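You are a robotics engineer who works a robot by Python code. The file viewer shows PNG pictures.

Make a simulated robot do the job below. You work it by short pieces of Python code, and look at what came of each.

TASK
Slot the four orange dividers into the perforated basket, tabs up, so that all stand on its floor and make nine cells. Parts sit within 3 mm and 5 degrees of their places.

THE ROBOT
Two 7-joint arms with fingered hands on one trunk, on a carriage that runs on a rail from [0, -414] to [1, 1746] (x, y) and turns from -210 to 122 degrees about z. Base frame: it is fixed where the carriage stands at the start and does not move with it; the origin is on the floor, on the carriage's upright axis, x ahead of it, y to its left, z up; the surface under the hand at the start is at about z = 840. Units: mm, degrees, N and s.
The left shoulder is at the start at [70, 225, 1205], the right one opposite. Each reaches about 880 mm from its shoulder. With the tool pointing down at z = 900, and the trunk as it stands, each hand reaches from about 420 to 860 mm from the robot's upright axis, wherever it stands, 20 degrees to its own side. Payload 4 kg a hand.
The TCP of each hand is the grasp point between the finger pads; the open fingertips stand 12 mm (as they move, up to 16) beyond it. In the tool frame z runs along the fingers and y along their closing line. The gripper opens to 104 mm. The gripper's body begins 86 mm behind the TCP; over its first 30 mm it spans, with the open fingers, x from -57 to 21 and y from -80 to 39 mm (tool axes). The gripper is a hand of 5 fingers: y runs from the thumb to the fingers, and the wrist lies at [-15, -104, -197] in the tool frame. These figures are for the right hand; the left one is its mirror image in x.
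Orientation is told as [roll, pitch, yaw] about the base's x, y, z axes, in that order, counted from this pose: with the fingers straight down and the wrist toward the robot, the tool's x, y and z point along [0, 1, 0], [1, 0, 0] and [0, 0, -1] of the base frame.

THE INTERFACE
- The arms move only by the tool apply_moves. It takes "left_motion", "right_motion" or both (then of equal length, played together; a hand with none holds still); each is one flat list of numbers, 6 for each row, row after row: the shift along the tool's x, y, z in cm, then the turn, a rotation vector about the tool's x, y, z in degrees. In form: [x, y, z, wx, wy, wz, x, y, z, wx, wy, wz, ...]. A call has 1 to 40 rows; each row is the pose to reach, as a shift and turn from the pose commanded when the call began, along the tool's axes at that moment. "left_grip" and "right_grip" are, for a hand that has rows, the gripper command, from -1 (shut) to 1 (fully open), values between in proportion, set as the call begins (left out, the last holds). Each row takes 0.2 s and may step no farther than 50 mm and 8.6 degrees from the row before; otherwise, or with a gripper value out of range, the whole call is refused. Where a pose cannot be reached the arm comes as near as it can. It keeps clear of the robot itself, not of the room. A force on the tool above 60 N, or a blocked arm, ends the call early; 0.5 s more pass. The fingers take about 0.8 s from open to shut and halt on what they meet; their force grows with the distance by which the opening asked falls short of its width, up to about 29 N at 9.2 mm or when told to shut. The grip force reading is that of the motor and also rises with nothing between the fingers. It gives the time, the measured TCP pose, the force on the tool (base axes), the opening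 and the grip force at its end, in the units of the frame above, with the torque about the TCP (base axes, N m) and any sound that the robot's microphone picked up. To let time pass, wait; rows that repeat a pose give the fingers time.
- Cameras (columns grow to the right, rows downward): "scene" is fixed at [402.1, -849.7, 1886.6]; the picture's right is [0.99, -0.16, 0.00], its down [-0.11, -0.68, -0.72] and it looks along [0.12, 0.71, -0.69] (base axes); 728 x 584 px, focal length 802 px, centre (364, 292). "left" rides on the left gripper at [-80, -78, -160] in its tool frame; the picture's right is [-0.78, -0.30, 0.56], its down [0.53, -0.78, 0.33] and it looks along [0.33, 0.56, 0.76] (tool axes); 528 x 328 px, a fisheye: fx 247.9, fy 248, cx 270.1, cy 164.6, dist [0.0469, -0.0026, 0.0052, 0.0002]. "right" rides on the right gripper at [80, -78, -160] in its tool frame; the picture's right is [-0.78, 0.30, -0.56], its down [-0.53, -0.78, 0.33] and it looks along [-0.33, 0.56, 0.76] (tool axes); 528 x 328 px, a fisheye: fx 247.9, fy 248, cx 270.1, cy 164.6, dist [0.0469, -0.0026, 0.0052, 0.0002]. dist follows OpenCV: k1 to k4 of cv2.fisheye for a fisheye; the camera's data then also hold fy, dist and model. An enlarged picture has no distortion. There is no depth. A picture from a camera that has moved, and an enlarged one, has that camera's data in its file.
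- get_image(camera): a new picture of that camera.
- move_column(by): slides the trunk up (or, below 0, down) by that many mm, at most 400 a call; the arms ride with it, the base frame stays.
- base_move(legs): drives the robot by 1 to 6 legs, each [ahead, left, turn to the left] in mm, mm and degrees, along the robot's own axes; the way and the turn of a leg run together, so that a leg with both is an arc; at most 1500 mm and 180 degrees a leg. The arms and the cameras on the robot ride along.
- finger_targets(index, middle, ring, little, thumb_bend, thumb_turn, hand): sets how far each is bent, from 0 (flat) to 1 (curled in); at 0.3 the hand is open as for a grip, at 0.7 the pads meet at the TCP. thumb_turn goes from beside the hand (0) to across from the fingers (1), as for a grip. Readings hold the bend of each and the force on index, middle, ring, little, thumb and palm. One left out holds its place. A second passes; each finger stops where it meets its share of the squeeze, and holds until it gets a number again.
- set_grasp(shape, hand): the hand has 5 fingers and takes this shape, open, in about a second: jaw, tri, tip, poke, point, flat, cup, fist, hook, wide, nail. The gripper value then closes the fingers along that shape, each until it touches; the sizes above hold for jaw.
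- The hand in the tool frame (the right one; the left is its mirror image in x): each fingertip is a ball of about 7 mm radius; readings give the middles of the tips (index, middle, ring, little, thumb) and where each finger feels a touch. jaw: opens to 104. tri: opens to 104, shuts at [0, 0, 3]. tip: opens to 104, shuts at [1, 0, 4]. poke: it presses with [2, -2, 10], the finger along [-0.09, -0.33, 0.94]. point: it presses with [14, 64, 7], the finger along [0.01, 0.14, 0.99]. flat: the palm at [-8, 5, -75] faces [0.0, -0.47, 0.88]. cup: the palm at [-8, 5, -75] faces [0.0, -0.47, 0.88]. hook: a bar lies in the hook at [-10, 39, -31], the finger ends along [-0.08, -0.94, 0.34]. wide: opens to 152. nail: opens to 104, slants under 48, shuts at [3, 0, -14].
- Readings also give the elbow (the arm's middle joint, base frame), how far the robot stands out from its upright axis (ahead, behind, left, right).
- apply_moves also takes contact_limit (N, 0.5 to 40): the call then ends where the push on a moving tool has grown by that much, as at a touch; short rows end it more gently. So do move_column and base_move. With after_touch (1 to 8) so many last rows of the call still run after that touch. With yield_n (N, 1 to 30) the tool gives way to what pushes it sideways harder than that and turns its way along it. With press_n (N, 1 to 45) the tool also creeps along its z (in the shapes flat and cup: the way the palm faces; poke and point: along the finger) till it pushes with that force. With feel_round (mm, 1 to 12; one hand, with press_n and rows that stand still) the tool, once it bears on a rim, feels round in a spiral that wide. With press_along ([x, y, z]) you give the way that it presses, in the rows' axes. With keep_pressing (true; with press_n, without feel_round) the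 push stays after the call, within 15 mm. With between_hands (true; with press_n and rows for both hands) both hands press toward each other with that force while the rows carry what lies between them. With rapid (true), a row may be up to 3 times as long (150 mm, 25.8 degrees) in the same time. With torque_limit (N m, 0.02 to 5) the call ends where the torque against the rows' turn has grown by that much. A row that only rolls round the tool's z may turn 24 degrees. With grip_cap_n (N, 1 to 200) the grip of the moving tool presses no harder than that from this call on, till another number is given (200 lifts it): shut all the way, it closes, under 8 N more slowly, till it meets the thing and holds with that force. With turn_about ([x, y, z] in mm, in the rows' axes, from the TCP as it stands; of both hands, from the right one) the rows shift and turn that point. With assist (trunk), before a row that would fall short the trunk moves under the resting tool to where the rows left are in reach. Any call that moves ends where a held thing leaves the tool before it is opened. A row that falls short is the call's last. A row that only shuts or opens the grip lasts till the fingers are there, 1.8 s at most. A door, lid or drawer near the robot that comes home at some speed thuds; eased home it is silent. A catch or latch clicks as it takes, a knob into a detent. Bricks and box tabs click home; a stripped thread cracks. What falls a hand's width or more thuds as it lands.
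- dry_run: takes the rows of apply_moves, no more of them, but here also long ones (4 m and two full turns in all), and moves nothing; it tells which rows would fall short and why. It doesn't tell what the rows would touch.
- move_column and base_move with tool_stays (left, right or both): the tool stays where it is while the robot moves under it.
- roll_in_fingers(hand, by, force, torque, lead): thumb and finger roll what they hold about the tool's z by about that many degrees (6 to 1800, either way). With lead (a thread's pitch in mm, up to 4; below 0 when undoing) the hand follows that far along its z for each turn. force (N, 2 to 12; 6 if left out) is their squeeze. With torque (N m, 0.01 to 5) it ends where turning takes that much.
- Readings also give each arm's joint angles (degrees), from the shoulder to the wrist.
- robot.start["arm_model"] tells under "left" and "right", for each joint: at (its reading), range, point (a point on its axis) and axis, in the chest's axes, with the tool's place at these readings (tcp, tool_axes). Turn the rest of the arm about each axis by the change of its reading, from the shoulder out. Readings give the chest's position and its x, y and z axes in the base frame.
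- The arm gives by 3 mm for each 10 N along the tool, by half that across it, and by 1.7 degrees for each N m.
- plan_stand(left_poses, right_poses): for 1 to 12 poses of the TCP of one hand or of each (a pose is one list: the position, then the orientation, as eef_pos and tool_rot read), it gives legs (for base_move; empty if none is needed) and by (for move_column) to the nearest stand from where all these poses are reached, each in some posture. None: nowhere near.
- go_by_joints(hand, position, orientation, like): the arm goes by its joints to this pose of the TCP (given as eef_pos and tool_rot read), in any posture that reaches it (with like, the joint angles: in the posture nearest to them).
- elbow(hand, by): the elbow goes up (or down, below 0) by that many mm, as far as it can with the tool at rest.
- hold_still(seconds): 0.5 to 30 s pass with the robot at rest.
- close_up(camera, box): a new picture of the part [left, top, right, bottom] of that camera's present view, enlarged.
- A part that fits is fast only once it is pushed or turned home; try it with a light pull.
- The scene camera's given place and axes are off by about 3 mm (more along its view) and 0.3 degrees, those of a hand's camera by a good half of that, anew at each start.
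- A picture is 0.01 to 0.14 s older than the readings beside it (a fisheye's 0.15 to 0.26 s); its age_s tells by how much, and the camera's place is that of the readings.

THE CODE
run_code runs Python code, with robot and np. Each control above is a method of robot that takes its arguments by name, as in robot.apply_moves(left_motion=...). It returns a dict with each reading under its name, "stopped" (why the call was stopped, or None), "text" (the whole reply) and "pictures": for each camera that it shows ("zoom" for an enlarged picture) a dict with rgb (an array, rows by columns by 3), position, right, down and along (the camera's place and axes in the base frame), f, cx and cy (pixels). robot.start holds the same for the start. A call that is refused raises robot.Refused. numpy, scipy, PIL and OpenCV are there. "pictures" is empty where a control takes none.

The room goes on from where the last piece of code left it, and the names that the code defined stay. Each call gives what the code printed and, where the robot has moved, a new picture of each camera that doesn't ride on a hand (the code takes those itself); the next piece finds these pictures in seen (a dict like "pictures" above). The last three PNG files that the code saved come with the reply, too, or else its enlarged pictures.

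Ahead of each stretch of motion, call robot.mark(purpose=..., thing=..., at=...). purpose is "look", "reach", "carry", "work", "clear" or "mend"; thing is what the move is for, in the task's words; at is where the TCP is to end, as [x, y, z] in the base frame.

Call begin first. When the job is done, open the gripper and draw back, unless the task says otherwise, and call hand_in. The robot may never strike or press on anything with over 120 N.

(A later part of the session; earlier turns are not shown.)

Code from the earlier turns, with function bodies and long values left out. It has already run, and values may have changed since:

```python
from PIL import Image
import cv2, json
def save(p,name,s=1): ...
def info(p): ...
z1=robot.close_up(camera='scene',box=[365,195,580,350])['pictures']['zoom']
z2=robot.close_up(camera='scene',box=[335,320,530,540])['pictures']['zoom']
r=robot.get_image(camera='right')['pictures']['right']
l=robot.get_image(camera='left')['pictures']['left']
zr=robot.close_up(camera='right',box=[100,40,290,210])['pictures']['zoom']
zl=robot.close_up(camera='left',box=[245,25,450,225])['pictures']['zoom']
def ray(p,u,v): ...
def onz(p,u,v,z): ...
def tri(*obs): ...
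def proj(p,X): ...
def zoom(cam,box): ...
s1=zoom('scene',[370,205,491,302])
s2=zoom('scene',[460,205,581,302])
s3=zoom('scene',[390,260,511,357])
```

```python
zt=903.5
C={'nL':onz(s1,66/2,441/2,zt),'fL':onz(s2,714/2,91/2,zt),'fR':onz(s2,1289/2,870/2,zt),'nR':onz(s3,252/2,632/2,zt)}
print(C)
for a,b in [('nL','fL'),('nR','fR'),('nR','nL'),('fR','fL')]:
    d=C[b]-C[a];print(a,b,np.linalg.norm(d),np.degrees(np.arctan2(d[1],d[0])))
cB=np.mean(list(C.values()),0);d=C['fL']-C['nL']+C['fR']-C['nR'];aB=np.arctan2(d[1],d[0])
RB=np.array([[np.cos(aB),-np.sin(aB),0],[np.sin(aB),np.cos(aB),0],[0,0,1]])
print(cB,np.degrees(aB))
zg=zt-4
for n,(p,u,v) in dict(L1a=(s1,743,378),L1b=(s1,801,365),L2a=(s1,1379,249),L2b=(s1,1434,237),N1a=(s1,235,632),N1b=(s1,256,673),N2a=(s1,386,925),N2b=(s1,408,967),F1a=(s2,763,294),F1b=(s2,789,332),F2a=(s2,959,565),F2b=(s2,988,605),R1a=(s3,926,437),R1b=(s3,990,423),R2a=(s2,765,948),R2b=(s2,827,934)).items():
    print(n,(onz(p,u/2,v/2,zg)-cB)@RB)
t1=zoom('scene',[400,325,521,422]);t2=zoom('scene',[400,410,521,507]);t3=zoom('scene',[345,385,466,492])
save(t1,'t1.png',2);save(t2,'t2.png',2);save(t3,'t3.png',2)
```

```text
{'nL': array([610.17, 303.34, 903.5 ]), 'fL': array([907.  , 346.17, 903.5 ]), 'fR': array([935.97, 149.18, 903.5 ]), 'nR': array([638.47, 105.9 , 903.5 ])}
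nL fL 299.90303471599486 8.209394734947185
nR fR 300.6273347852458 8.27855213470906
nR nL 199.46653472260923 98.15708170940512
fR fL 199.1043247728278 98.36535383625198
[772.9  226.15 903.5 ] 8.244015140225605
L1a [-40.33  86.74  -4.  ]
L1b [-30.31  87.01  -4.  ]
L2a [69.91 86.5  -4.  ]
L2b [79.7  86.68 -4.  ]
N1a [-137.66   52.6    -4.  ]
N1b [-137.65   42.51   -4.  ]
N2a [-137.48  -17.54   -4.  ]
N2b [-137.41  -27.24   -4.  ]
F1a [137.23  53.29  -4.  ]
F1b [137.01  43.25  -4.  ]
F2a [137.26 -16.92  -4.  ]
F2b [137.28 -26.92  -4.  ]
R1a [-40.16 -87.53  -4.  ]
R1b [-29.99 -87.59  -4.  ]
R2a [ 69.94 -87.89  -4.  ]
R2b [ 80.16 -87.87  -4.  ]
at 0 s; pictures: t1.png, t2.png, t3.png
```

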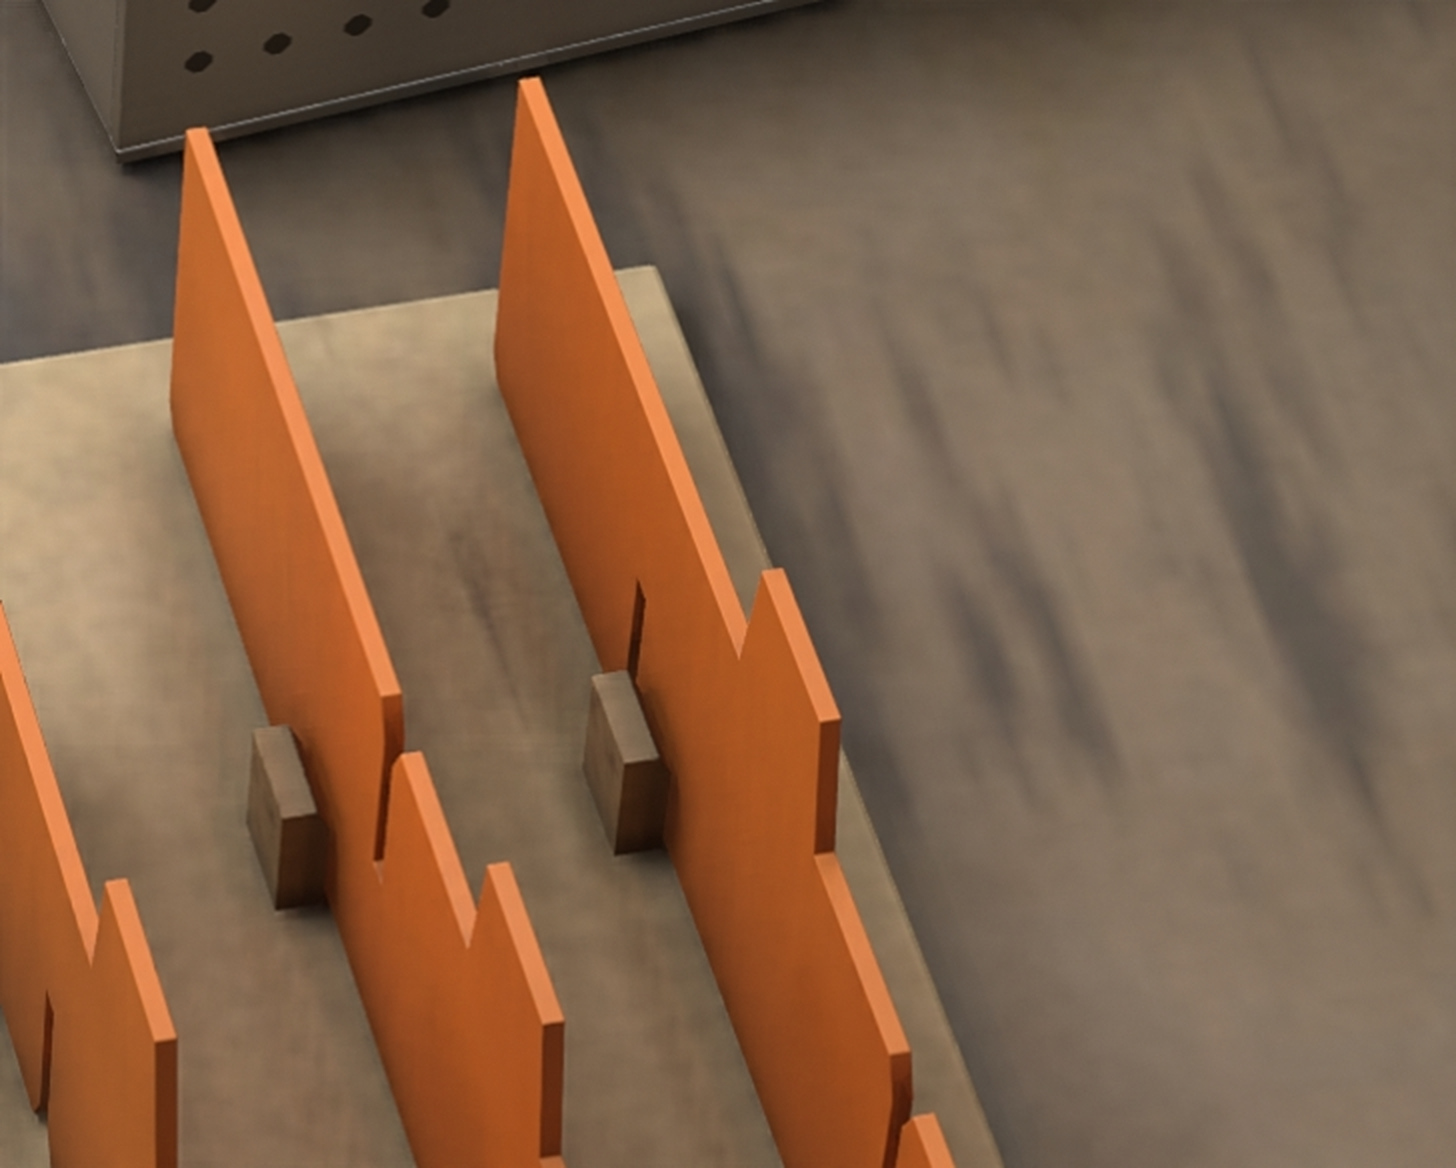

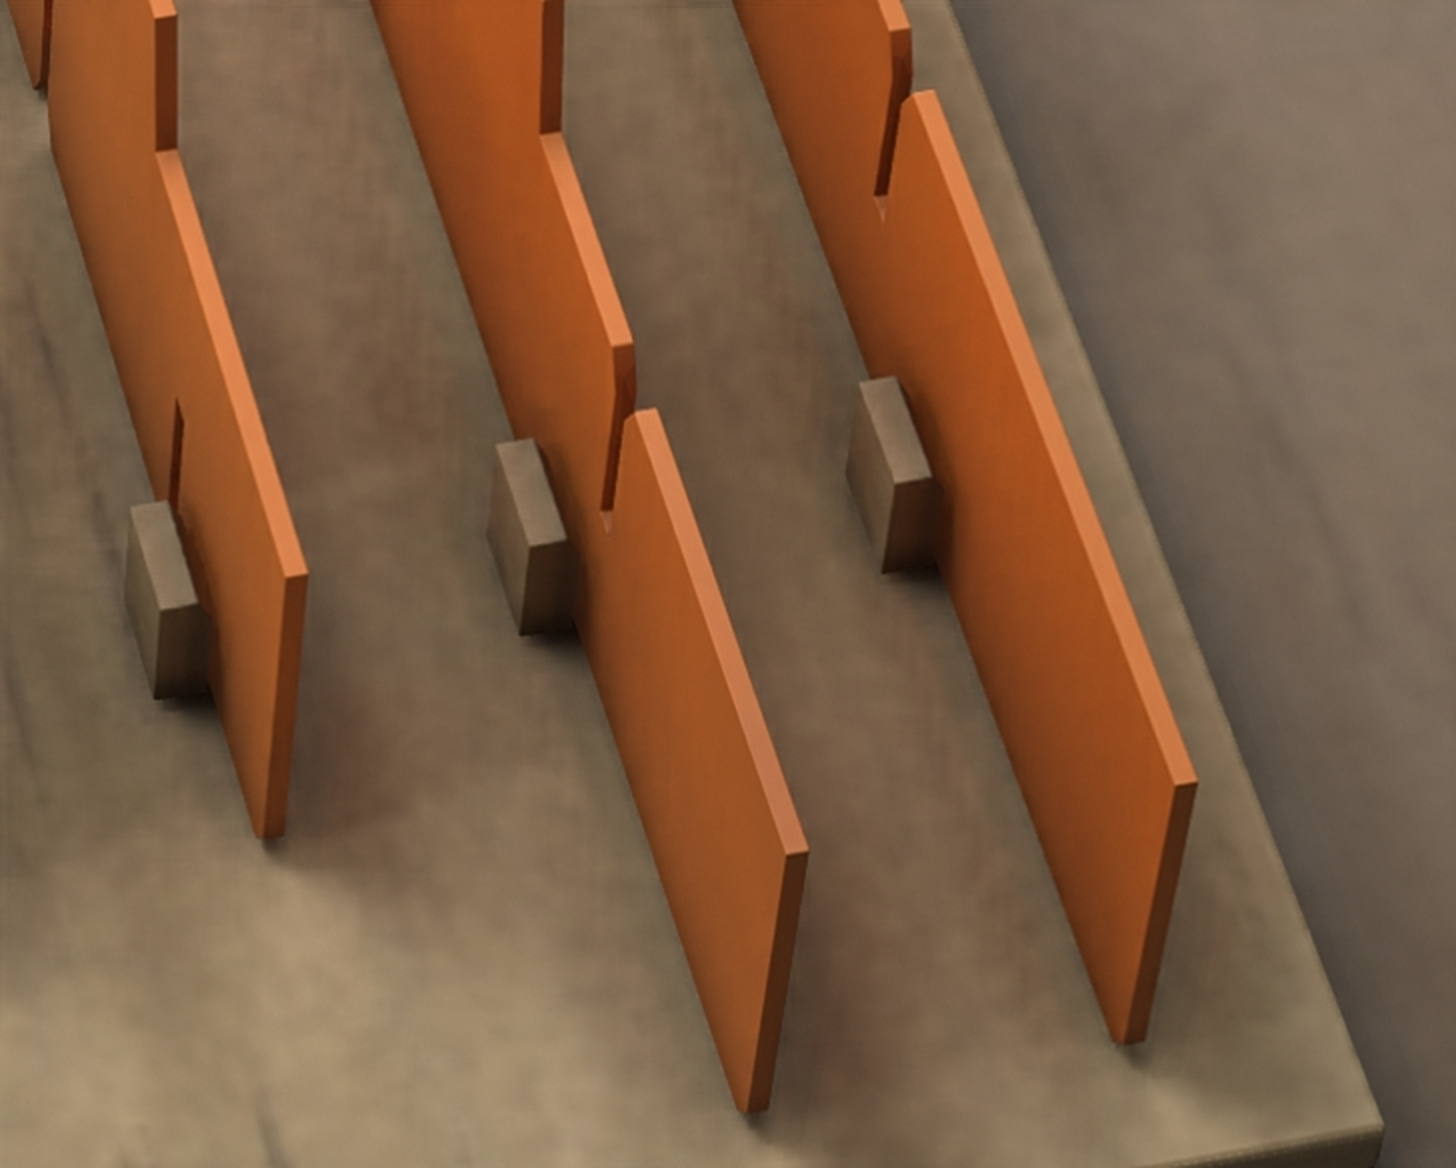

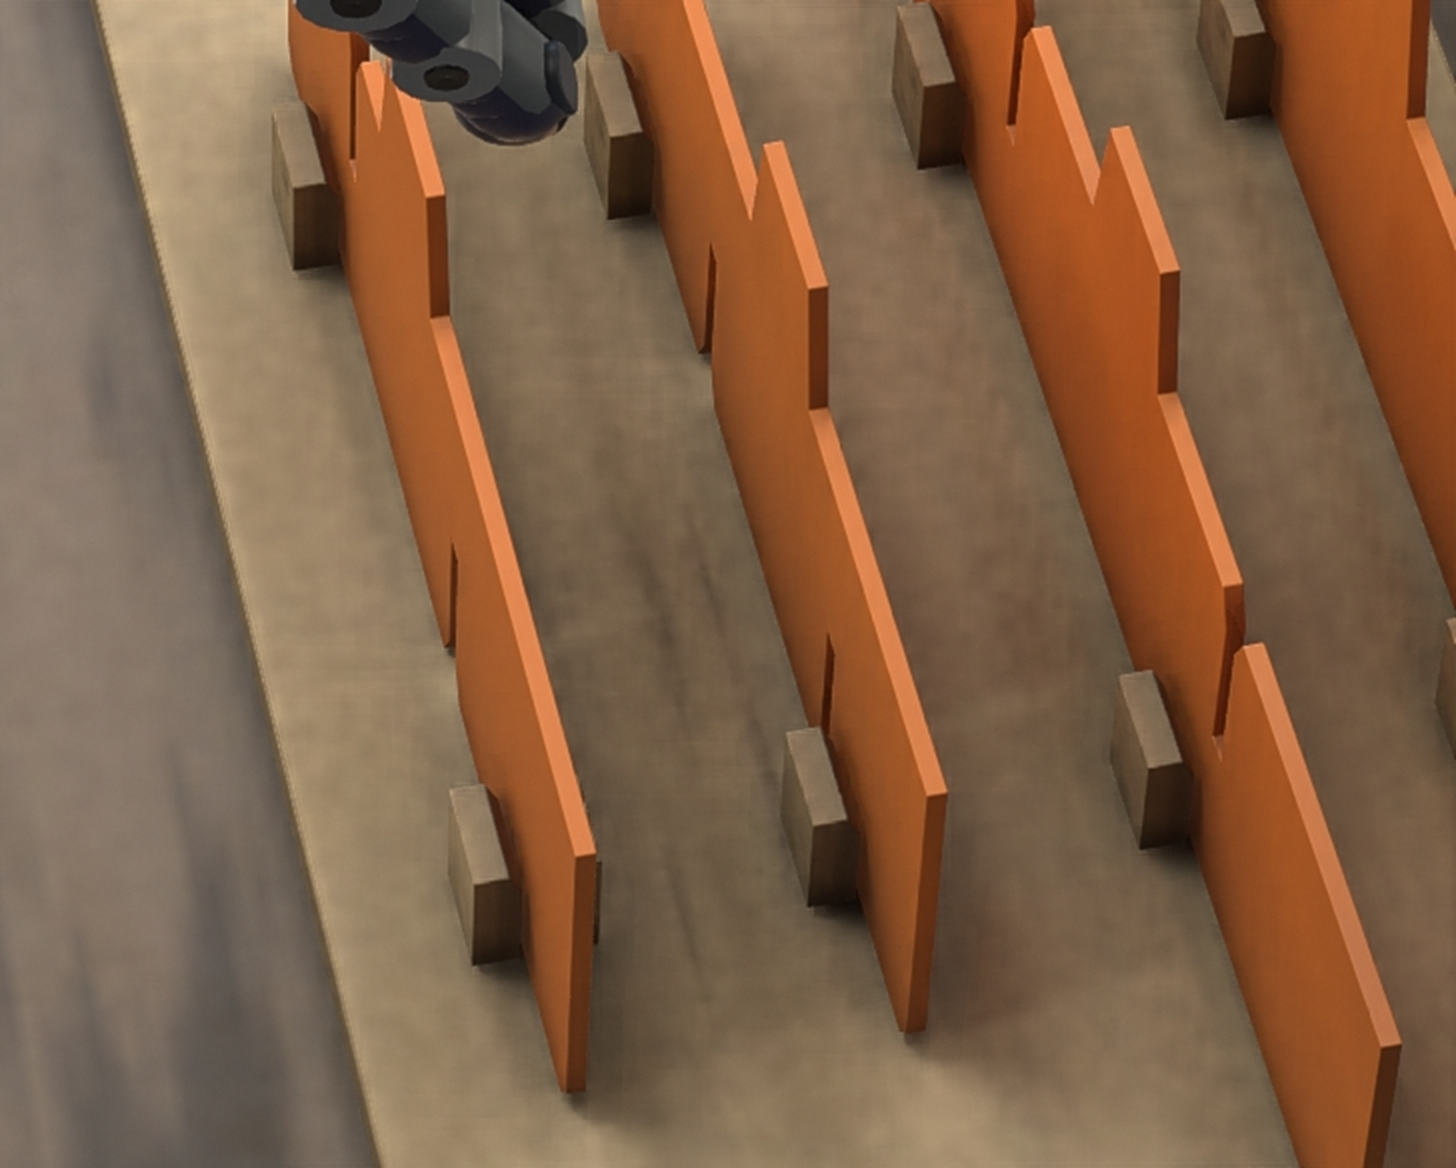

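```python
zd=907
def onplane(p,u,v,P0,n):
    o,d=ray(p,u,v);return o+d*((P0-o)@n)/(d@n)
E={'D4':(onz(t1,530/2,78/2,zd),onz(t2,1186/2,784/2,zd)),'D3':(onz(t1,196/2,128/2,zd),onz(t2,797/2,853/2,zd))}
for k,(a,b) in E.items():
    d=a-b;print(k,a,b,np.linalg.norm(d),np.degrees(np.arctan2(d[1],d[0])),(a+b)/2)
print('thick',onz(t2,1175/2,785/2,zd)-onz(t2,1197/2,783/2,zd))
e=(E['D4'][0]-E['D4'][1]+E['D3'][0]-E['D3'][1]);e/=np.linalg.norm(e);n=np.array([e[1],-e[0],0])
c3=np.mean(E['D3'],0);c4=np.mean(E['D4'],0)
b2=onz(t3,936/2,794/2,zd);b1=onz(t3,585/2,854/2,zd)
print('rel',[( (q-c3)@n,(q-c3)@e) for q in (c4,b2,b1)])
def loc(p,u,v,c,off=0):
    X=onplane(p,u/2,v/2,c+off*n,n);return np.array([(X-c)@e,X[2]])
print('D3',[loc(*a,c3) for a in [(t1,391,695),(t1,411,753),(t1,498,864),(t1,553,1022),(t2,550,133),(t2,624,346),(t2,647,410),(t2,756,1111)]])
print('D4',[loc(*a,c4) for a in [(t1,772,570),(t1,830,720),(t2,900,29),(t2,923,92),(t2,1132,1043)]],[loc(*a,c4,-2) for a in [(t1,638,580),(t1,645,598)]])
c2=b2-((b2-c3)@e)*e;c1=b1-((b1-c3)@e)*e
print('D2',[loc(*a,c2) for a in [(t3,773,142),(t3,818,288),(t3,936,794),(t3,915,1031)]],[loc(*a,c2,-2) for a in [(t3,711,244),(t3,717,261),(t3,829,635),(t3,834,652)]])
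print('D1',[loc(*a,c1) for a in [(t3,435,195),(t3,370,62),(t3,585,854)]],[loc(*a,c1,-2) for a in [(t3,453,543),(t3,458,560)]])
print('board',onz(t2,1383/2,1122/2,850))
q1=zoom('right',[105,115,185,185]);q2=zoom('right',[160,120,240,205]);q3=zoom('right',[115,45,215,130])
save(q1,'q1.png',2);save(q2,'q2.png',2);save(q3,'q3.png',2)
```

```text
D4 [683.61  49.44 907.  ] [ 695.23 -239.1   907.  ] 288.7731487372545 92.30700314092039 [689.42 -94.83 907.  ]
D3 [635.49  47.48 907.  ] [ 647.27 -241.01  907.  ] 288.7264965813998 92.33654421731994 [641.38 -96.77 907.  ]
thick [-2.66  0.15  0.  ]
rel [(np.float64(48.07794984614355), np.float64(-0.015480832058513644)), (np.float64(-48.06689647759242), np.float64(-94.66653987058052)), (np.float64(-96.0374489362515), np.float64(-94.58477475489816))]
D3 [array([ 39.96, 906.99]), array([ 29.9 , 907.02]), array([ -7.16, 929.04]), array([-32.78, 929.03]), array([-37.03, 907.28]), array([-70.58, 907.64]), array([-80.64, 908.08]), array([-144.26,  850.83])]
D4 [array([ 33.08, 928.81]), array([  7.24, 928.89]), array([-29.95, 907.15]), array([-39.85, 906.8 ]), array([-144.03,  850.36])] [array([ 75.25, 879.12]), array([ 71.84, 879.25])]
D2 [array([ -0.24, 929.5 ]), array([-26.05, 929.25]), array([-94.67, 907.  ]), array([-94.75, 851.02])] [array([ 21.12, 880.71]), array([ 17.51, 881.28]), array([-48.85, 880.81]), array([-51.71, 880.73])]
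D1 [array([  0.45, 928.91]), array([ 43.18, 906.73]), array([-94.58, 907.  ])] [array([-23.5 , 881.27]), array([-26.76, 881.66])]
board [ 722.55 -254.08  850.  ]
at 0 s; pictures: q1.png, q2.png, q3.png
```

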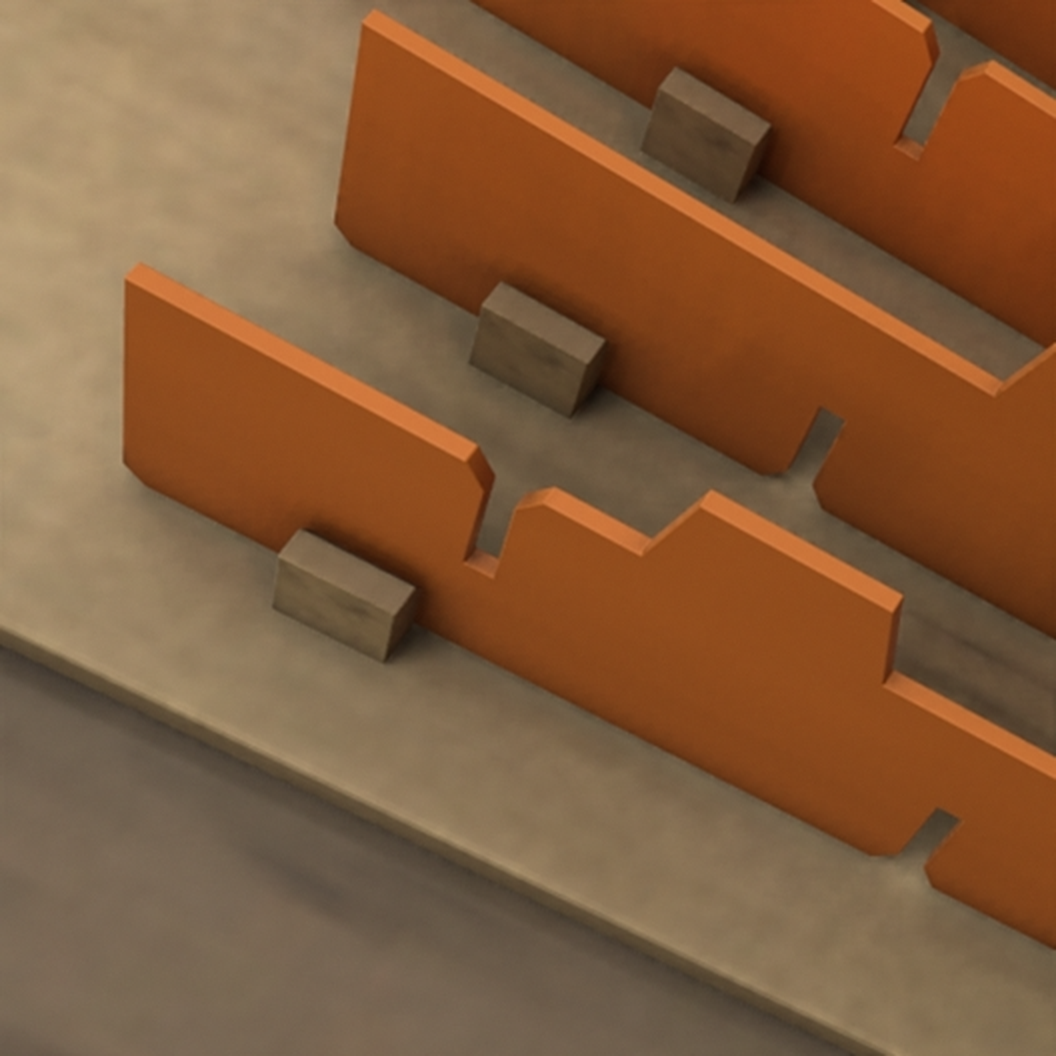

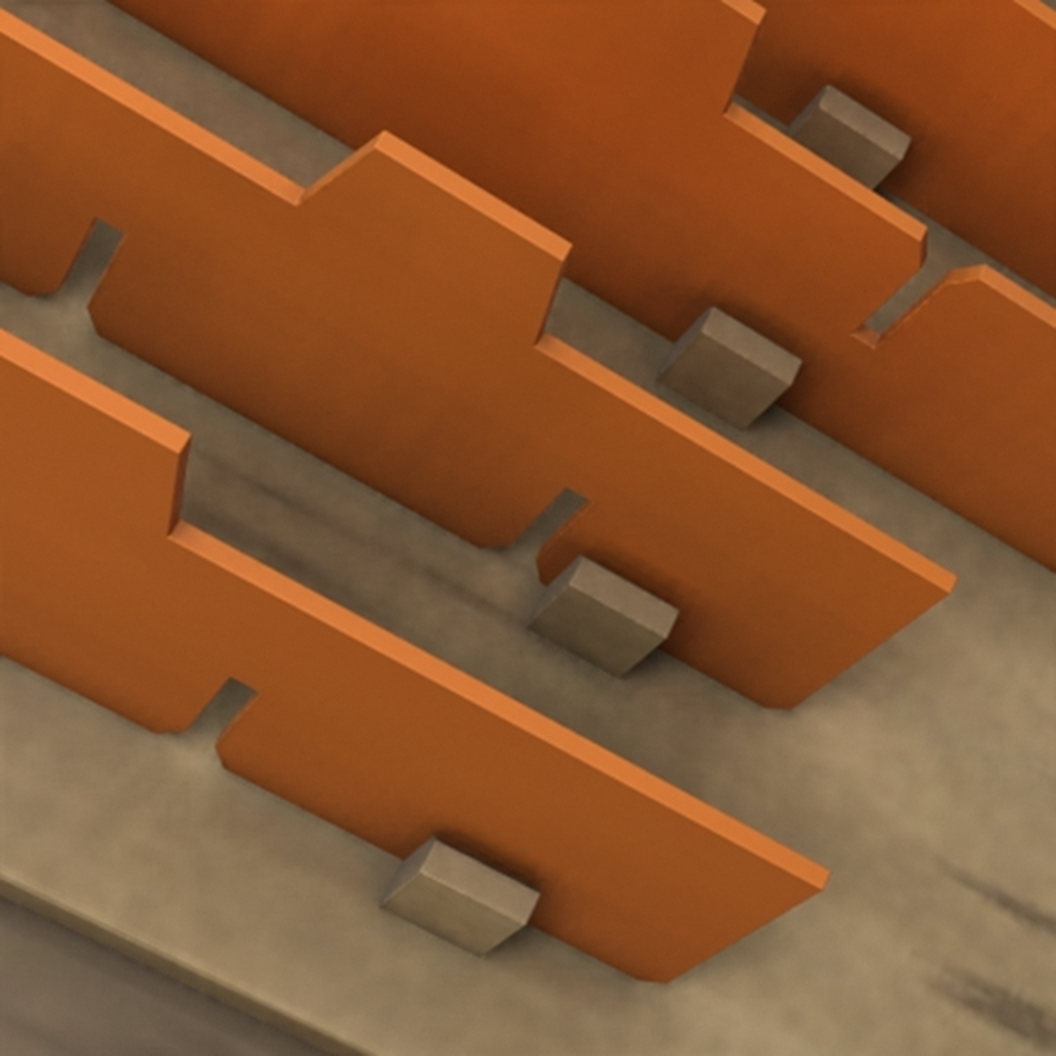

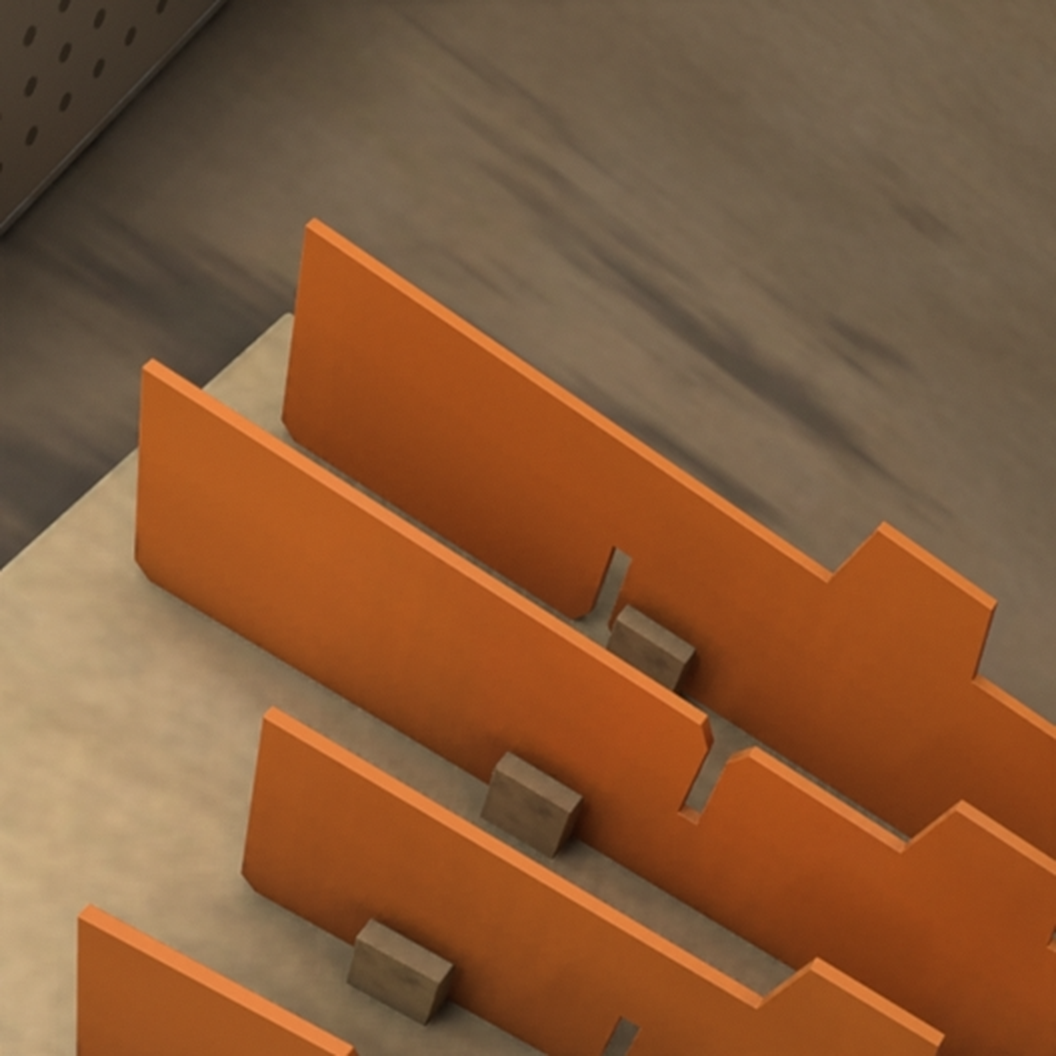

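```python
from scipy.spatial.transform import Rotation as Rot
from scipy.optimize import least_squares, minimize
AM=robot.start['arm_model']
R0=np.array([[0,1,0],[1,0,0],[0,0,-1.]]).T
def Rrpy(rpy): return Rot.from_euler('xyz',rpy,degrees=True).as_matrix()@R0
def rpyR(R): return Rot.from_matrix(R@R0.T).as_euler('xyz',degrees=True)
def Rz(a):
    a=np.radians(a);return np.array([[np.cos(a),-np.sin(a),0],[np.sin(a),np.cos(a),0],[0,0,1]])
def rod(ax,t):
    K=np.array([[0,-ax[2],ax[1]],[ax[2],0,-ax[0]],[-ax[1],ax[0],0]]);return np.eye(3)+np.sin(t)*K+(1-np.cos(t))*K@K
MM={h:dict(at=np.array(AM[h]['at']),rng=np.array(AM[h]['range']),P=np.array(AM[h]['point']),A=np.array([np.array(a)/np.linalg.norm(a) for a in AM[h]['axis']]),tcp=np.array(AM[h]['tcp']),T=np.array(AM[h]['tool_axes']).T) for h in AM}
def fk(h,q):
    m=MM[h];R=np.eye(3);t=np.zeros(3);Ps=[];As=[]
    for i in range(7):
        Ps.append(R@m['P'][i]+t);As.append(R@m['A'][i])
        Ri=rod(m['A'][i],np.radians(q[i]-m['at'][i]))
        t=t+R@(m['P'][i]-Ri@m['P'][i]);R=R@Ri
    return R@m['tcp']+t,R@m['T'],np.array(Ps),np.array(As)
def ik(h,p,R,q0,it=60,ns=True):
    m=MM[h];q=np.array(q0,float);lo,hi=m['rng'].T;mid=(lo+hi)/2;hw=(hi-lo)/2
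    for k in range(it):
        pp,RR,Ps,As=fk(h,q)
        er=np.r_[(p-pp)/300,Rot.from_matrix(R@RR.T).as_rotvec()]
        J=np.vstack([np.cross(As,pp-Ps).T/300,As.T])
        Ji=J.T@np.linalg.inv(J@J.T+1e-4*np.eye(6))
        dq=Ji@er
        if ns and k<it-8:
            u=(q-mid)/hw;g=-u**5*0.5
            dq+=(np.eye(7)-Ji@J)@g
        s=np.abs(dq).max()
        if s>0.3:dq*=0.3/s
        q=np.clip(q+np.degrees(dq),lo,hi)
    pp,RR,Ps,As=fk(h,q)
    err=np.linalg.norm(p-pp)+300*np.linalg.norm(Rot.from_matrix(R@RR.T).as_rotvec())
    return q,err,float(np.min(np.minimum(q-lo,hi-q)))
def tochest(p,R,st):
    Rc=Rz(st[1]);return Rc.T@(np.array(p)-np.array([0,st[0],st[2]])),Rc.T@R
def B(X,Y,z): 
    r=cB+RB@np.array([X,Y,0]);r[2]=z;return r
tabs={'D3':c3-20*e,'D4':c4+20*e,'D2':c2-13*e,'D1':c1+13*e}
tgt={'D3':B(20,-22,912),'D1':B(75,13,912),'D4':B(20,48,912),'D2':B(-35,13,912)}
print(tabs,tgt)
def path(h,st,wps,q0):
    q=q0;out=[]
    for (pa,ya),(pb,yb) in zip(wps[:-1],wps[1:]):
        N=int(max(2,abs(yb-ya)/25,np.linalg.norm(pb-pa)/150));w=(0,999)
        for s in np.linspace(0,1,N+1)[1:]:
            q,er,mg=ik(h,*tochest(pa+(pb-pa)*s,Rrpy([0,0,ya+(yb-ya)*s]),st),q,it=25)
            w=(max(w[0],er),min(w[1],mg))
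        out.append((q.copy(),w))
    return out
def at(p,z): return np.array([p[0],p[1],z])
import time;t0=time.time()
for st in [(100,-45,1204),(200,-45,1204),(200,-60,1204),(200,-60,1300),(100,-60,1300),(200,-75,1300),(100,-75,1300),(100,-60,1380)]:
    p0,Rr,_,_=fk('left',MM['left']['at']);p0=Rz(st[1])@p0+np.array([0,st[0],st[2]])
    w=[(p0,st[1]),(at(tabs['D3'],990),-177.7),(at(tabs['D3'],917),-177.7),(at(tgt['D3'],990),-81.8),(tgt['D3'],-81.8),
       (at(tabs['D1'],990),2.3),(at(tabs['D1'],917),2.3),(at(tgt['D1'],990),8.2),(tgt['D1'],8.2),
       (at(tabs['D4'],990),2.3),(at(tabs['D4'],917),2.3),(at(tgt['D4'],990),-81.8),(tgt['D4'],-81.8),
       (at(tabs['D2'],990),-177.7),(at(tabs['D2'],917),-177.7),(at(tgt['D2'],990),8.2),(tgt['D2'],8.2)]
    o=path('left',st,w,MM['left']['at'])
    print(st,[(int(a[1][0]),int(a[1][1])) for a in o])
print(time.time()-t0)
```

```text
{'D3': array([ 642.19, -116.75,  907.  ]), 'D4': array([688.61, -74.85, 907.  ]), 'D2': array([ 593.88, -111.7 ,  907.  ]), 'D1': array([544.89, -87.67, 907.  ])} {'D3': array([795.85, 207.24, 912.  ]), 'D1': array([845.26, 249.77, 912.  ]), 'D4': array([785.81, 276.52, 912.  ]), 'D2': array([736.4 , 233.99, 912.  ])}
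(100, -45, 1204) [(0, 4), (0, 6), (0, 18), (0, 39), (0, 12), (0, 17), (0, 27), (0, 56), (0, 23), (0, 27), (0, 38), (0, 34), (0, 10), (0, 12), (0, 25), (0, 37)]
(200, -45, 1204) [(42, 1), (47, 0), (0, 16), (0, 42), (0, 17), (0, 19), (0, 24), (0, 47), (0, 25), (0, 28), (0, 42), (0, 45), (0, 4), (0, 6), (0, 22), (0, 38)]
(200, -60, 1204) [(0, 4), (0, 6), (0, 21), (0, 26), (0, 11), (0, 15), (0, 24), (0, 45), (0, 20), (0, 25), (0, 39), (0, 33), (0, 11), (0, 13), (0, 28), (0, 32)]
(200, -60, 1300) [(0, 9), (15, 10), (0, 17), (0, 10), (309, 0), (415, 0), (353, 0), (44, 0), (638, 0), (567, 0), (28, 0), (48, 0), (0, 16), (0, 18), (0, 32), (0, 37)]
(100, -60, 1300) [(0, 14), (0, 16), (0, 18), (109, 0), (0, 15), (0, 18), (0, 24), (0, 43), (0, 30), (0, 34), (0, 33), (0, 39), (0, 21), (0, 26), (0, 29), (0, 34)]
(200, -75, 1300) [(0, 13), (0, 16), (0, 16), (0, 22), (0, 17), (0, 20), (0, 26), (0, 36), (0, 35), (0, 38), (0, 30), (0, 44), (0, 20), (0, 26), (0, 21), (0, 26)]
(100, -75, 1300) [(0, 17), (0, 19), (0, 13), (0, 21), (0, 8), (0, 11), (0, 20), (0, 28), (0, 30), (0, 33), (0, 25), (0, 23), (0, 24), (0, 32), (0, 22), (0, 18)]
(100, -60, 1380) [(0, 17), (0, 19), (0, 28), (0, 28), (0, 19), (0, 24), (0, 33), (0, 54), (0, 27), (0, 33), (0, 30), (0, 12), (0, 21), (0, 24), (0, 36), (0, 41)]
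5.518034934997559
at 0 s; pictures: none, as the robot has not moved
```

```python
def ik(h,p,R,q0,it=40,gain=0.25):
    m=MM[h];q=np.array(q0,float);lo,hi=m['rng'].T
    for k in range(it):
        pp,RR,Ps,As=fk(h,q)
        er=np.r_[(p-pp)/300,Rot.from_matrix(R@RR.T).as_rotvec()]
        J=np.vstack([np.cross(As,pp-Ps).T/300,As.T])
        Ji=J.T@np.linalg.inv(J@J.T+1e-4*np.eye(6))
        dq=Ji@er
        if k<it-4:
            g=np.exp(-(q-lo)/20)-np.exp(-(hi-q)/20)
            nn=(np.eye(7)-Ji@J)@g*gain*2
            s=np.abs(nn).max()
            if s>0.08:nn*=0.08/s
            dq+=nn
        s=np.abs(dq).max()
        if s>0.3:dq*=0.3/s
        q=np.clip(q+np.degrees(dq),lo,hi)
    pp,RR,Ps,As=fk(h,q)
    err=np.linalg.norm(p-pp)+300*np.linalg.norm(Rot.from_matrix(R@RR.T).as_rotvec())
    return q,err,float(np.min(np.minimum(q-lo,hi-q)))
def job(st):
    p0,Rr,_,_=fk('left',MM['left']['at']);p0=Rz(st[1])@p0+np.array([0,st[0],st[2]])
    w=[(p0,st[1]),(at(tabs['D3'],990),-177.7),(at(tabs['D3'],917),-177.7),(at(tgt['D3'],990),-81.8),(tgt['D3'],-81.8),
       (at(tabs['D1'],990),2.3),(at(tabs['D1'],917),2.3),(at(tgt['D1'],990),8.2),(tgt['D1'],8.2),
       (at(tabs['D4'],990),2.3),(at(tabs['D4'],917),2.3),(at(tgt['D4'],990),-81.8),(tgt['D4'],-81.8),
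       (at(tabs['D2'],990),-177.7),(at(tabs['D2'],917),-177.7),(at(tgt['D2'],990),8.2),(tgt['D2'],8.2)]
    return path('left',st,w,MM['left']['at'])
for st in [(y,h,z) for z in (1204,1280,1350) for h in (-50,-65) for y in (60,120,180)]:
    o=job(st)
    print(st,int(max(a[1][0] for a in o)),[int(a[1][1]) for a in o])
for a in job((120,-60,1280)):print(a[0].round(0),fk('left',a[0])[2][3].round(0))
```

```text
(60, -50, 1204) 0 [9, 12, 21, 22, 11, 15, 20, 47, 22, 28, 31, 15, 14, 17, 29, 33]
(120, -50, 1204) 0 [7, 9, 21, 33, 14, 18, 25, 53, 22, 28, 32, 20, 13, 16, 29, 35]
(180, -50, 1204) 35 [0, 0, 20, 45, 18, 20, 25, 52, 24, 28, 36, 27, 11, 13, 28, 35]
(60, -65, 1204) 0 [8, 13, 27, 33, 4, 5, 14, 28, 27, 28, 19, 38, 11, 18, 9, 14]
(120, -65, 1204) 0 [10, 13, 26, 33, 8, 12, 17, 31, 23, 28, 25, 31, 14, 18, 16, 19]
(180, -65, 1204) 0 [9, 12, 25, 30, 10, 14, 23, 36, 19, 25, 31, 33, 14, 17, 23, 25]
(60, -50, 1280) 0 [14, 16, 22, 25, 10, 18, 25, 52, 28, 33, 16, 7, 18, 21, 34, 39]
(120, -50, 1280) 0 [11, 13, 25, 41, 11, 19, 30, 57, 27, 32, 20, 15, 17, 20, 33, 39]
(180, -50, 1280) 2143 [0, 0, 0, 0, 0, 0, 0, 0, 0, 0, 0, 0, 0, 0, 0, 0]
(60, -65, 1280) 0 [15, 19, 19, 17, 7, 10, 19, 36, 30, 32, 30, 28, 19, 25, 19, 24]
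(120, -65, 1280) 0 [15, 18, 17, 11, 15, 17, 22, 38, 32, 35, 30, 44, 20, 26, 23, 28]
(180, -65, 1280) 0 [13, 15, 20, 11, 14, 18, 27, 41, 27, 31, 29, 42, 21, 25, 27, 32]
(60, -50, 1350) 21 [17, 18, 28, 28, 8, 16, 32, 59, 34, 38, 12, 14, 22, 24, 8, 0]
(120, -50, 1350) 2226 [13, 0, 0, 0, 0, 0, 0, 0, 0, 0, 0, 0, 0, 0, 0, 0]
(180, -50, 1350) 2227 [0, 0, 0, 0, 0, 0, 0, 0, 0, 0, 0, 0, 0, 0, 0, 0]
(60, -65, 1350) 1676 [20, 23, 0, 5, 0, 0, 0, 23, 0, 0, 13, 0, 0, 0, 0, 15]
(120, -65, 1350) 0 [19, 21, 5, 7, 20, 24, 29, 46, 38, 41, 40, 30, 26, 31, 32, 37]
(180, -65, 1350) 0 [16, 14, 31, 40, 6, 14, 24, 48, 21, 28, 43, 42, 25, 29, 36, 41]
[  77.   56.  -84.   55.  119. -100. -119.] [272. 495. -46.]
[  68.   52.  -80.   48.  116.  -96. -125.] [282. 479. -82.]
[  83.  101. -105.   60.  141.  -61.  -81.] [ 21. 562.   1.]
[  76.   94. -119.   53.  164.  -54.  -97.] [ 64. 565.  -8.]
[  71.   69.  -86.  125.   44. -100.  118.] [201. 536. -44.]
[ 61.  66. -88. 120.  35. -94. 122.] [206. 528. -74.]
[ 37. 107. -74.  82.  70. -35.  69.] [ 25. 556.  69.]
[ 28. 100. -75.  76.  62. -27.  80.] [ 57. 564.  35.]
[ 50.  74. -59. 105.  41. -87.  93.] [161. 547. -62.]
[ 49.  71. -68. 100.  37. -78.  99.] [170. 541. -78.]
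[ 102.  108. -114.   56.  132.  -70.  -84.] [-13. 554. -26.]
[ 140.  113. -138.   48.  115.  -73.  -87.] [   4.  543. -102.]
[  74.   61.  -81.   71.  119.  -95. -110.] [243. 514. -48.]
[  65.   58.  -78.   65.  116.  -90. -115.] [251. 502. -81.]
[ 46. 118. -84. 109.  50. -42.  92.] [-31. 535.  99.]
[ 37. 109. -87. 104.  35. -36. 110.] [ 16. 553.  74.]
at 0 s; pictures: none, as the robot has not moved
```

```python
from scipy import ndimage as ndi
def holes(p,smin=6,smax=400,bg=25):
    g=np.asarray(p['rgb']).astype(np.float32).mean(2)
    g=cv2.GaussianBlur(g,(0,0),0.7)
    b=cv2.morphologyEx(g,cv2.MORPH_CLOSE,cv2.getStructuringElement(cv2.MORPH_ELLIPSE,(bg,bg)))
    r=1-g/np.maximum(b,1)
    lab,n_=ndi.label(r>0.3);out=[]
    for i,sl in enumerate(ndi.find_objects(lab)):
        m=lab[sl]==i+1;a=m.sum()
        if a<smin or a>smax:continue
        if sl[0].start<3 or sl[1].start<3 or sl[0].stop>g.shape[0]-3 or sl[1].stop>g.shape[1]-3:continue
        yy,xx=np.nonzero(m);w=r[sl][m]-0.25
        cov=np.cov(np.vstack([xx,yy]))+np.eye(2)/12
        if a/(4*np.pi*np.sqrt(np.linalg.det(cov)))<0.88:continue
        out.append((sl[1].start+(xx*w).sum()/w.sum()+0.5,sl[0].start+(yy*w).sum()/w.sum()+0.5,a))
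    return np.array(out)
l1=zoom('left',[265,60,400,195])
print(info(l1))
H={k:holes(p) for k,p in dict(s1=s1,s2=s2,s3=s3,l1=l1).items()}
W=1200;im=np.full((850,W,3),255,np.uint8)
for k,p,col in [('s1',s1,(255,0,0)),('s2',s2,(255,0,0)),('l1',l1,(0,0,255))]:
    Q=np.array([(onz(p,u,v,842)-cB)@RB for u,v,a in H[k]])
    for q in Q: cv2.circle(im,(int(600+q[0]*3.5),int(425-q[1]*3.5)),3,col,-1)
    sel=Q[(abs(Q[:,0]-40)<45)&(abs(Q[:,1]-30)<30)]
    print(k,len(Q));print(sel[np.lexsort((sel[:,0],(sel[:,1]/6).round()))][:16,:2].T)
Image.fromarray(im).save('h.png');save(l1,'l1.png',2)
print('table edge',onz(seen['scene'] if 'seen' in globals() and seen else robot.start['pictures']['scene'],305,440,840))
```

```text
{'position': array([ 498.8,  222.1, 1234.5]), 'right': array([-0.29, -0.78, -0.56]), 'down': array([-0.78,  0.53, -0.33]), 'along': array([ 0.56,  0.33, -0.76]), 'f': 844.1, 'cx': 18.3, 'cy': 412.4, 'age_s': 0.201}
s1 206
[[-0.32 12.01 24.68 37.03 49.7  -0.34 12.01 24.65 37.01 49.68 -0.35 24.64 11.96 36.97 49.65 62.  ]
 [ 8.03  8.04  8.03  8.03  8.04 20.67 20.68 20.68 20.68 20.68 32.98 32.99 33.01 33.01 33.01 33.01]]
s2 212
[[-0.3  12.05 24.72 37.04 49.7  62.04 74.72 -0.34 12.02 24.7  37.03 49.7  62.02 74.69 11.99 24.66]
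 [ 8.02  8.02  8.01  8.03  8.03  8.04  8.04 20.68 20.66 20.68 20.67 20.67 20.69 20.7  32.98 33.  ]]
l1 362
[[ 2.86 15.22 27.94 40.36 53.12 65.55 78.24  2.75 15.12 27.86 40.29 52.98 65.4  78.11  2.63 15.05]
 [11.37 11.49 11.56 11.65 11.74 11.86 11.94 24.12 24.26 24.34 24.42 24.51 24.61 24.74 36.58 36.66]]
table edge [430.64 -85.43 840.  ]
at 0 s; pictures: h.png, l1.png
```

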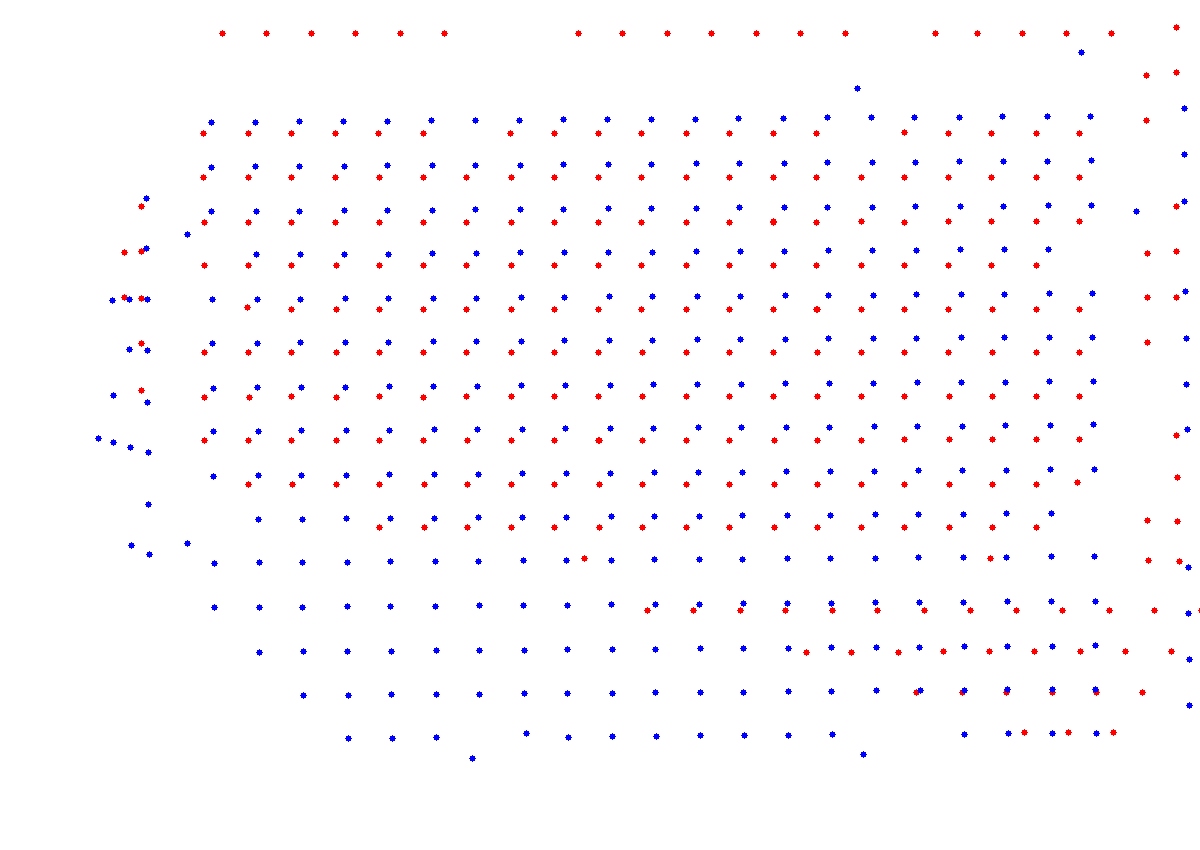

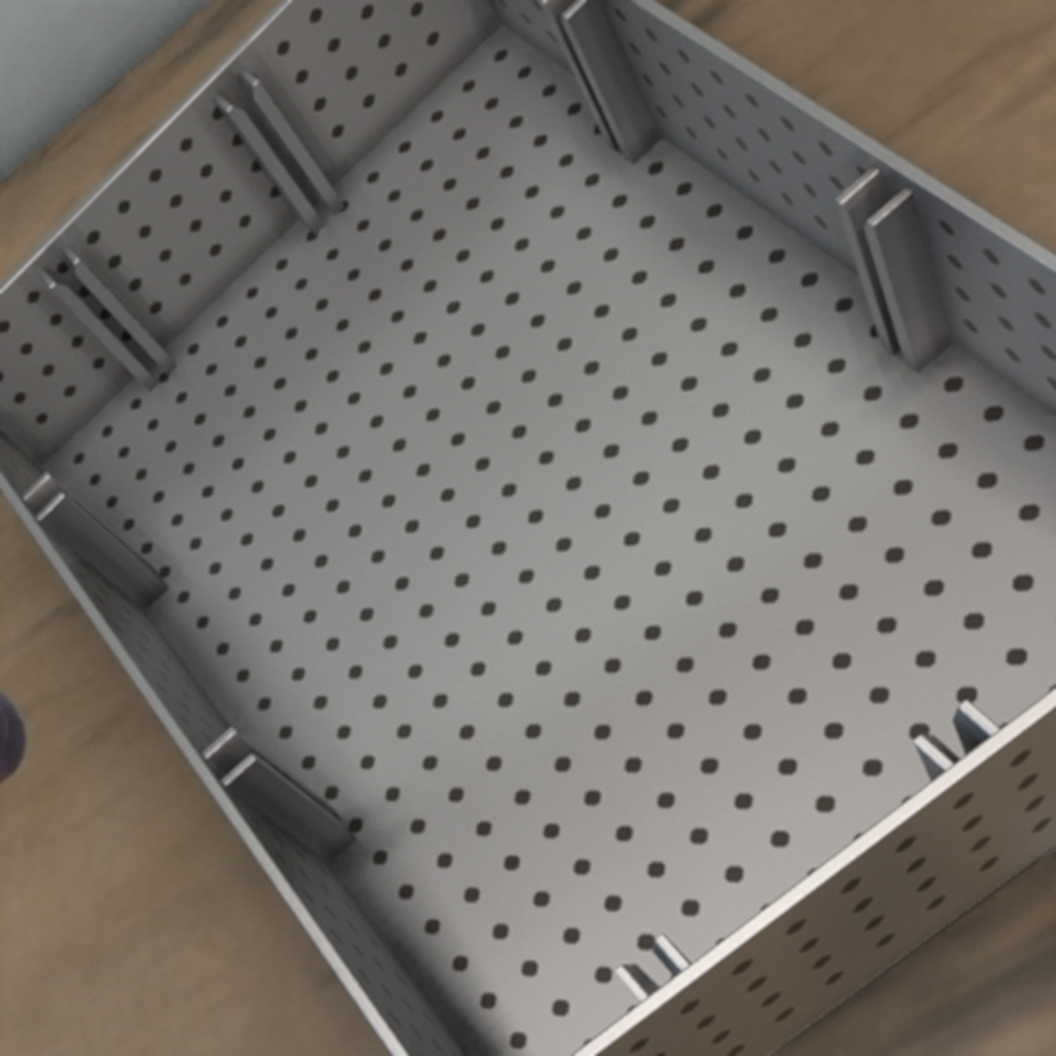

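```python
def Tm(R,t):
    T=np.eye(4);T[:3,:3]=R;T[:3,3]=t;return T
def orth(R):
    U,_,V=np.linalg.svd(R);return U@V
def camT(p): return Tm(orth(np.array([p['right'],p['down'],p['along']]).T),p['position'])
def withT(p,T):
    q=dict(p);q['right'],q['down'],q['along']=T[:3,0],T[:3,1],T[:3,2];q['position']=T[:3,3];return q
def dT(x): return Tm(Rot.from_rotvec(np.radians(x[3:6])).as_matrix(),x[:3])
inv=np.linalg.inv
def ap(T,X): return np.asarray(X,float)@T[:3,:3].T+T[:3,3]
def pnp(ps,T0,tol0=4.5,verbose=True):
    # T0: camera pose in basket frame (floor z=0)
    Hs=[holes(p,smax=900,bg=41) for p in ps];T=T0.copy()
    for tol in (tol0,2.5,1.2,0.6,0.35):
        data=[]
        for p,Hh in zip(ps,Hs):
            if len(Hh)==0: continue
            q=withT(p,T);Q=np.array([onz(q,u,v,0) for u,v,a in Hh]);G=np.round(Q/12.5)*12.5
            ok=(np.linalg.norm(Q-G,axis=1)<tol)&(abs(G[:,0])<140)&(abs(G[:,1])<90)
            data.append((p,Hh[ok,:2],G[ok]))
        def res(x): return np.concatenate([(proj(withT(p,T@dT(x)),G)-uv).ravel() for p,uv,G in data if len(G)])
        s=least_squares(res,np.zeros(6),loss='cauchy',f_scale=0.7);T=T@dT(s.x)
    if verbose: print('pnp n',len(s.fun)//2,'rms',s.fun.std().round(2))
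    return T
TB=Tm(RB,[cB[0],cB[1],838])
Ts=pnp([s1,s2,s3],inv(TB)@camT(s1));Tl=pnp([l1],inv(TB)@camT(l1))
def show(T): return np.r_[T[:3,3],Rot.from_matrix(T[:3,:3]).as_euler('xyz',degrees=True)]
print('basket by scene',show(camT(s1)@inv(Ts)));print('basket by left',show(camT(l1)@inv(Tl)))
S1,S2,S3=[withT(p,Ts) for p in (s1,s2,s3)];L1=withT(l1,Tl);ZL=withT(zl,Tl)
def t2x(*obs): return tri(*[(p,u/2,v/2) for p,u,v in obs])
print('nL',t2x((S1,66,441),(ZL,358,942)));print('fR',t2x((S2,1289,870),(ZL,335,190)));print('nR',t2x((S3,252,632),(ZL,889,541)));print('fL',t2x((S2,714,91),(ZL,44,485)))
for nme,a,b in [('L1a',(S1,743,378),(L1,252,759)),('L1b',(S1,801,365),(L1,233,732)),('L2a',(S1,1379,249),(L1,62,495)),('L2b',(S1,1434,237),(L1,47,478)),('N1a',(S1,235,632),(L1,621,968)),('N1b',(S1,256,673),(L1,660,938)),('N2a',(S1,386,925),(L1,920,738)),('N2b',(S1,408,967),(L1,965,704)),('F1a',(S2,763,294),(L1,52,285)),('F1b',(S2,789,332),(L1,76,262)),('F2a',(S2,959,565),(L1,226,106)),('F2b',(S2,988,605),(L1,253,84)),('R1a',(S3,926,437),(L1,870,222)),('R1b',(S3,990,423),(L1,841,200))]:
    print(nme,t2x(a,b))
```

```text
pnp n 383 rms 0.26
pnp n 301 rms 0.19
basket by scene [772.79 220.5  843.24  -0.08   0.06   8.31]
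basket by left [773.99 225.47 844.69  -0.06   0.08   8.67]
nL (array([-150.41,  101.69,   63.39]), [0.24131321922610172, 0.24131321922607687])
fR (array([149.24, -96.73,  62.7 ]), [0.23368016912177877, 0.23368016912182463])
nR (array([-150.56,  -96.72,   62.77]), [0.006870795487999516, 0.0068707954879919375])
fL (array([148.28, 100.88,  63.1 ]), [0.8951402665349842, 0.8951402665349603])
L1a (array([-40.02,  90.55,  57.91]), [0.05401343631416097, 0.05401343631420863])
L1b (array([-30.27,  90.43,  58.15]), [0.08256028891456048, 0.08256028891445848])
L2a (array([70.03, 90.09, 58.18]), [0.11115527432023525, 0.11115527432017426])
L2b (array([80.06, 90.85, 57.52]), [0.028516077678185307, 0.02851607767821156])
N1a (array([-137.86,   55.17,   58.98]), [0.08507769210555172, 0.08507769210553548])
N1b (array([-137.67,   45.64,   58.47]), [0.07410035067881877, 0.07410035067894669])
N2a (array([-137.77,  -14.73,   58.84]), [0.09651529324329461, 0.09651529324331357])
N2b (array([-137.82,  -24.54,   58.94]), [0.16667683864268207, 0.16667683864263194])
F1a (array([136.33,  55.51,  59.38]), [0.03391024173653368, 0.03391024173650982])
F1b (array([136.37,  45.9 ,  59.04]), [0.09081971060355756, 0.0908197106034712])
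F2a (array([136.61, -14.41,  59.85]), [0.6815688755224811, 0.6815688755224087])
F2b (array([136.86, -23.77,  58.86]), [0.3127141286218075, 0.3127141286217652])
R1a (array([-40.53, -84.67,  59.09]), [0.2533551763157348, 0.2533551763157558])
R1b (array([-30.79, -85.05,  59.2 ]), [0.06620190985692552, 0.06620190985689652])
at 0 s; pictures: none, as the robot has not moved
```

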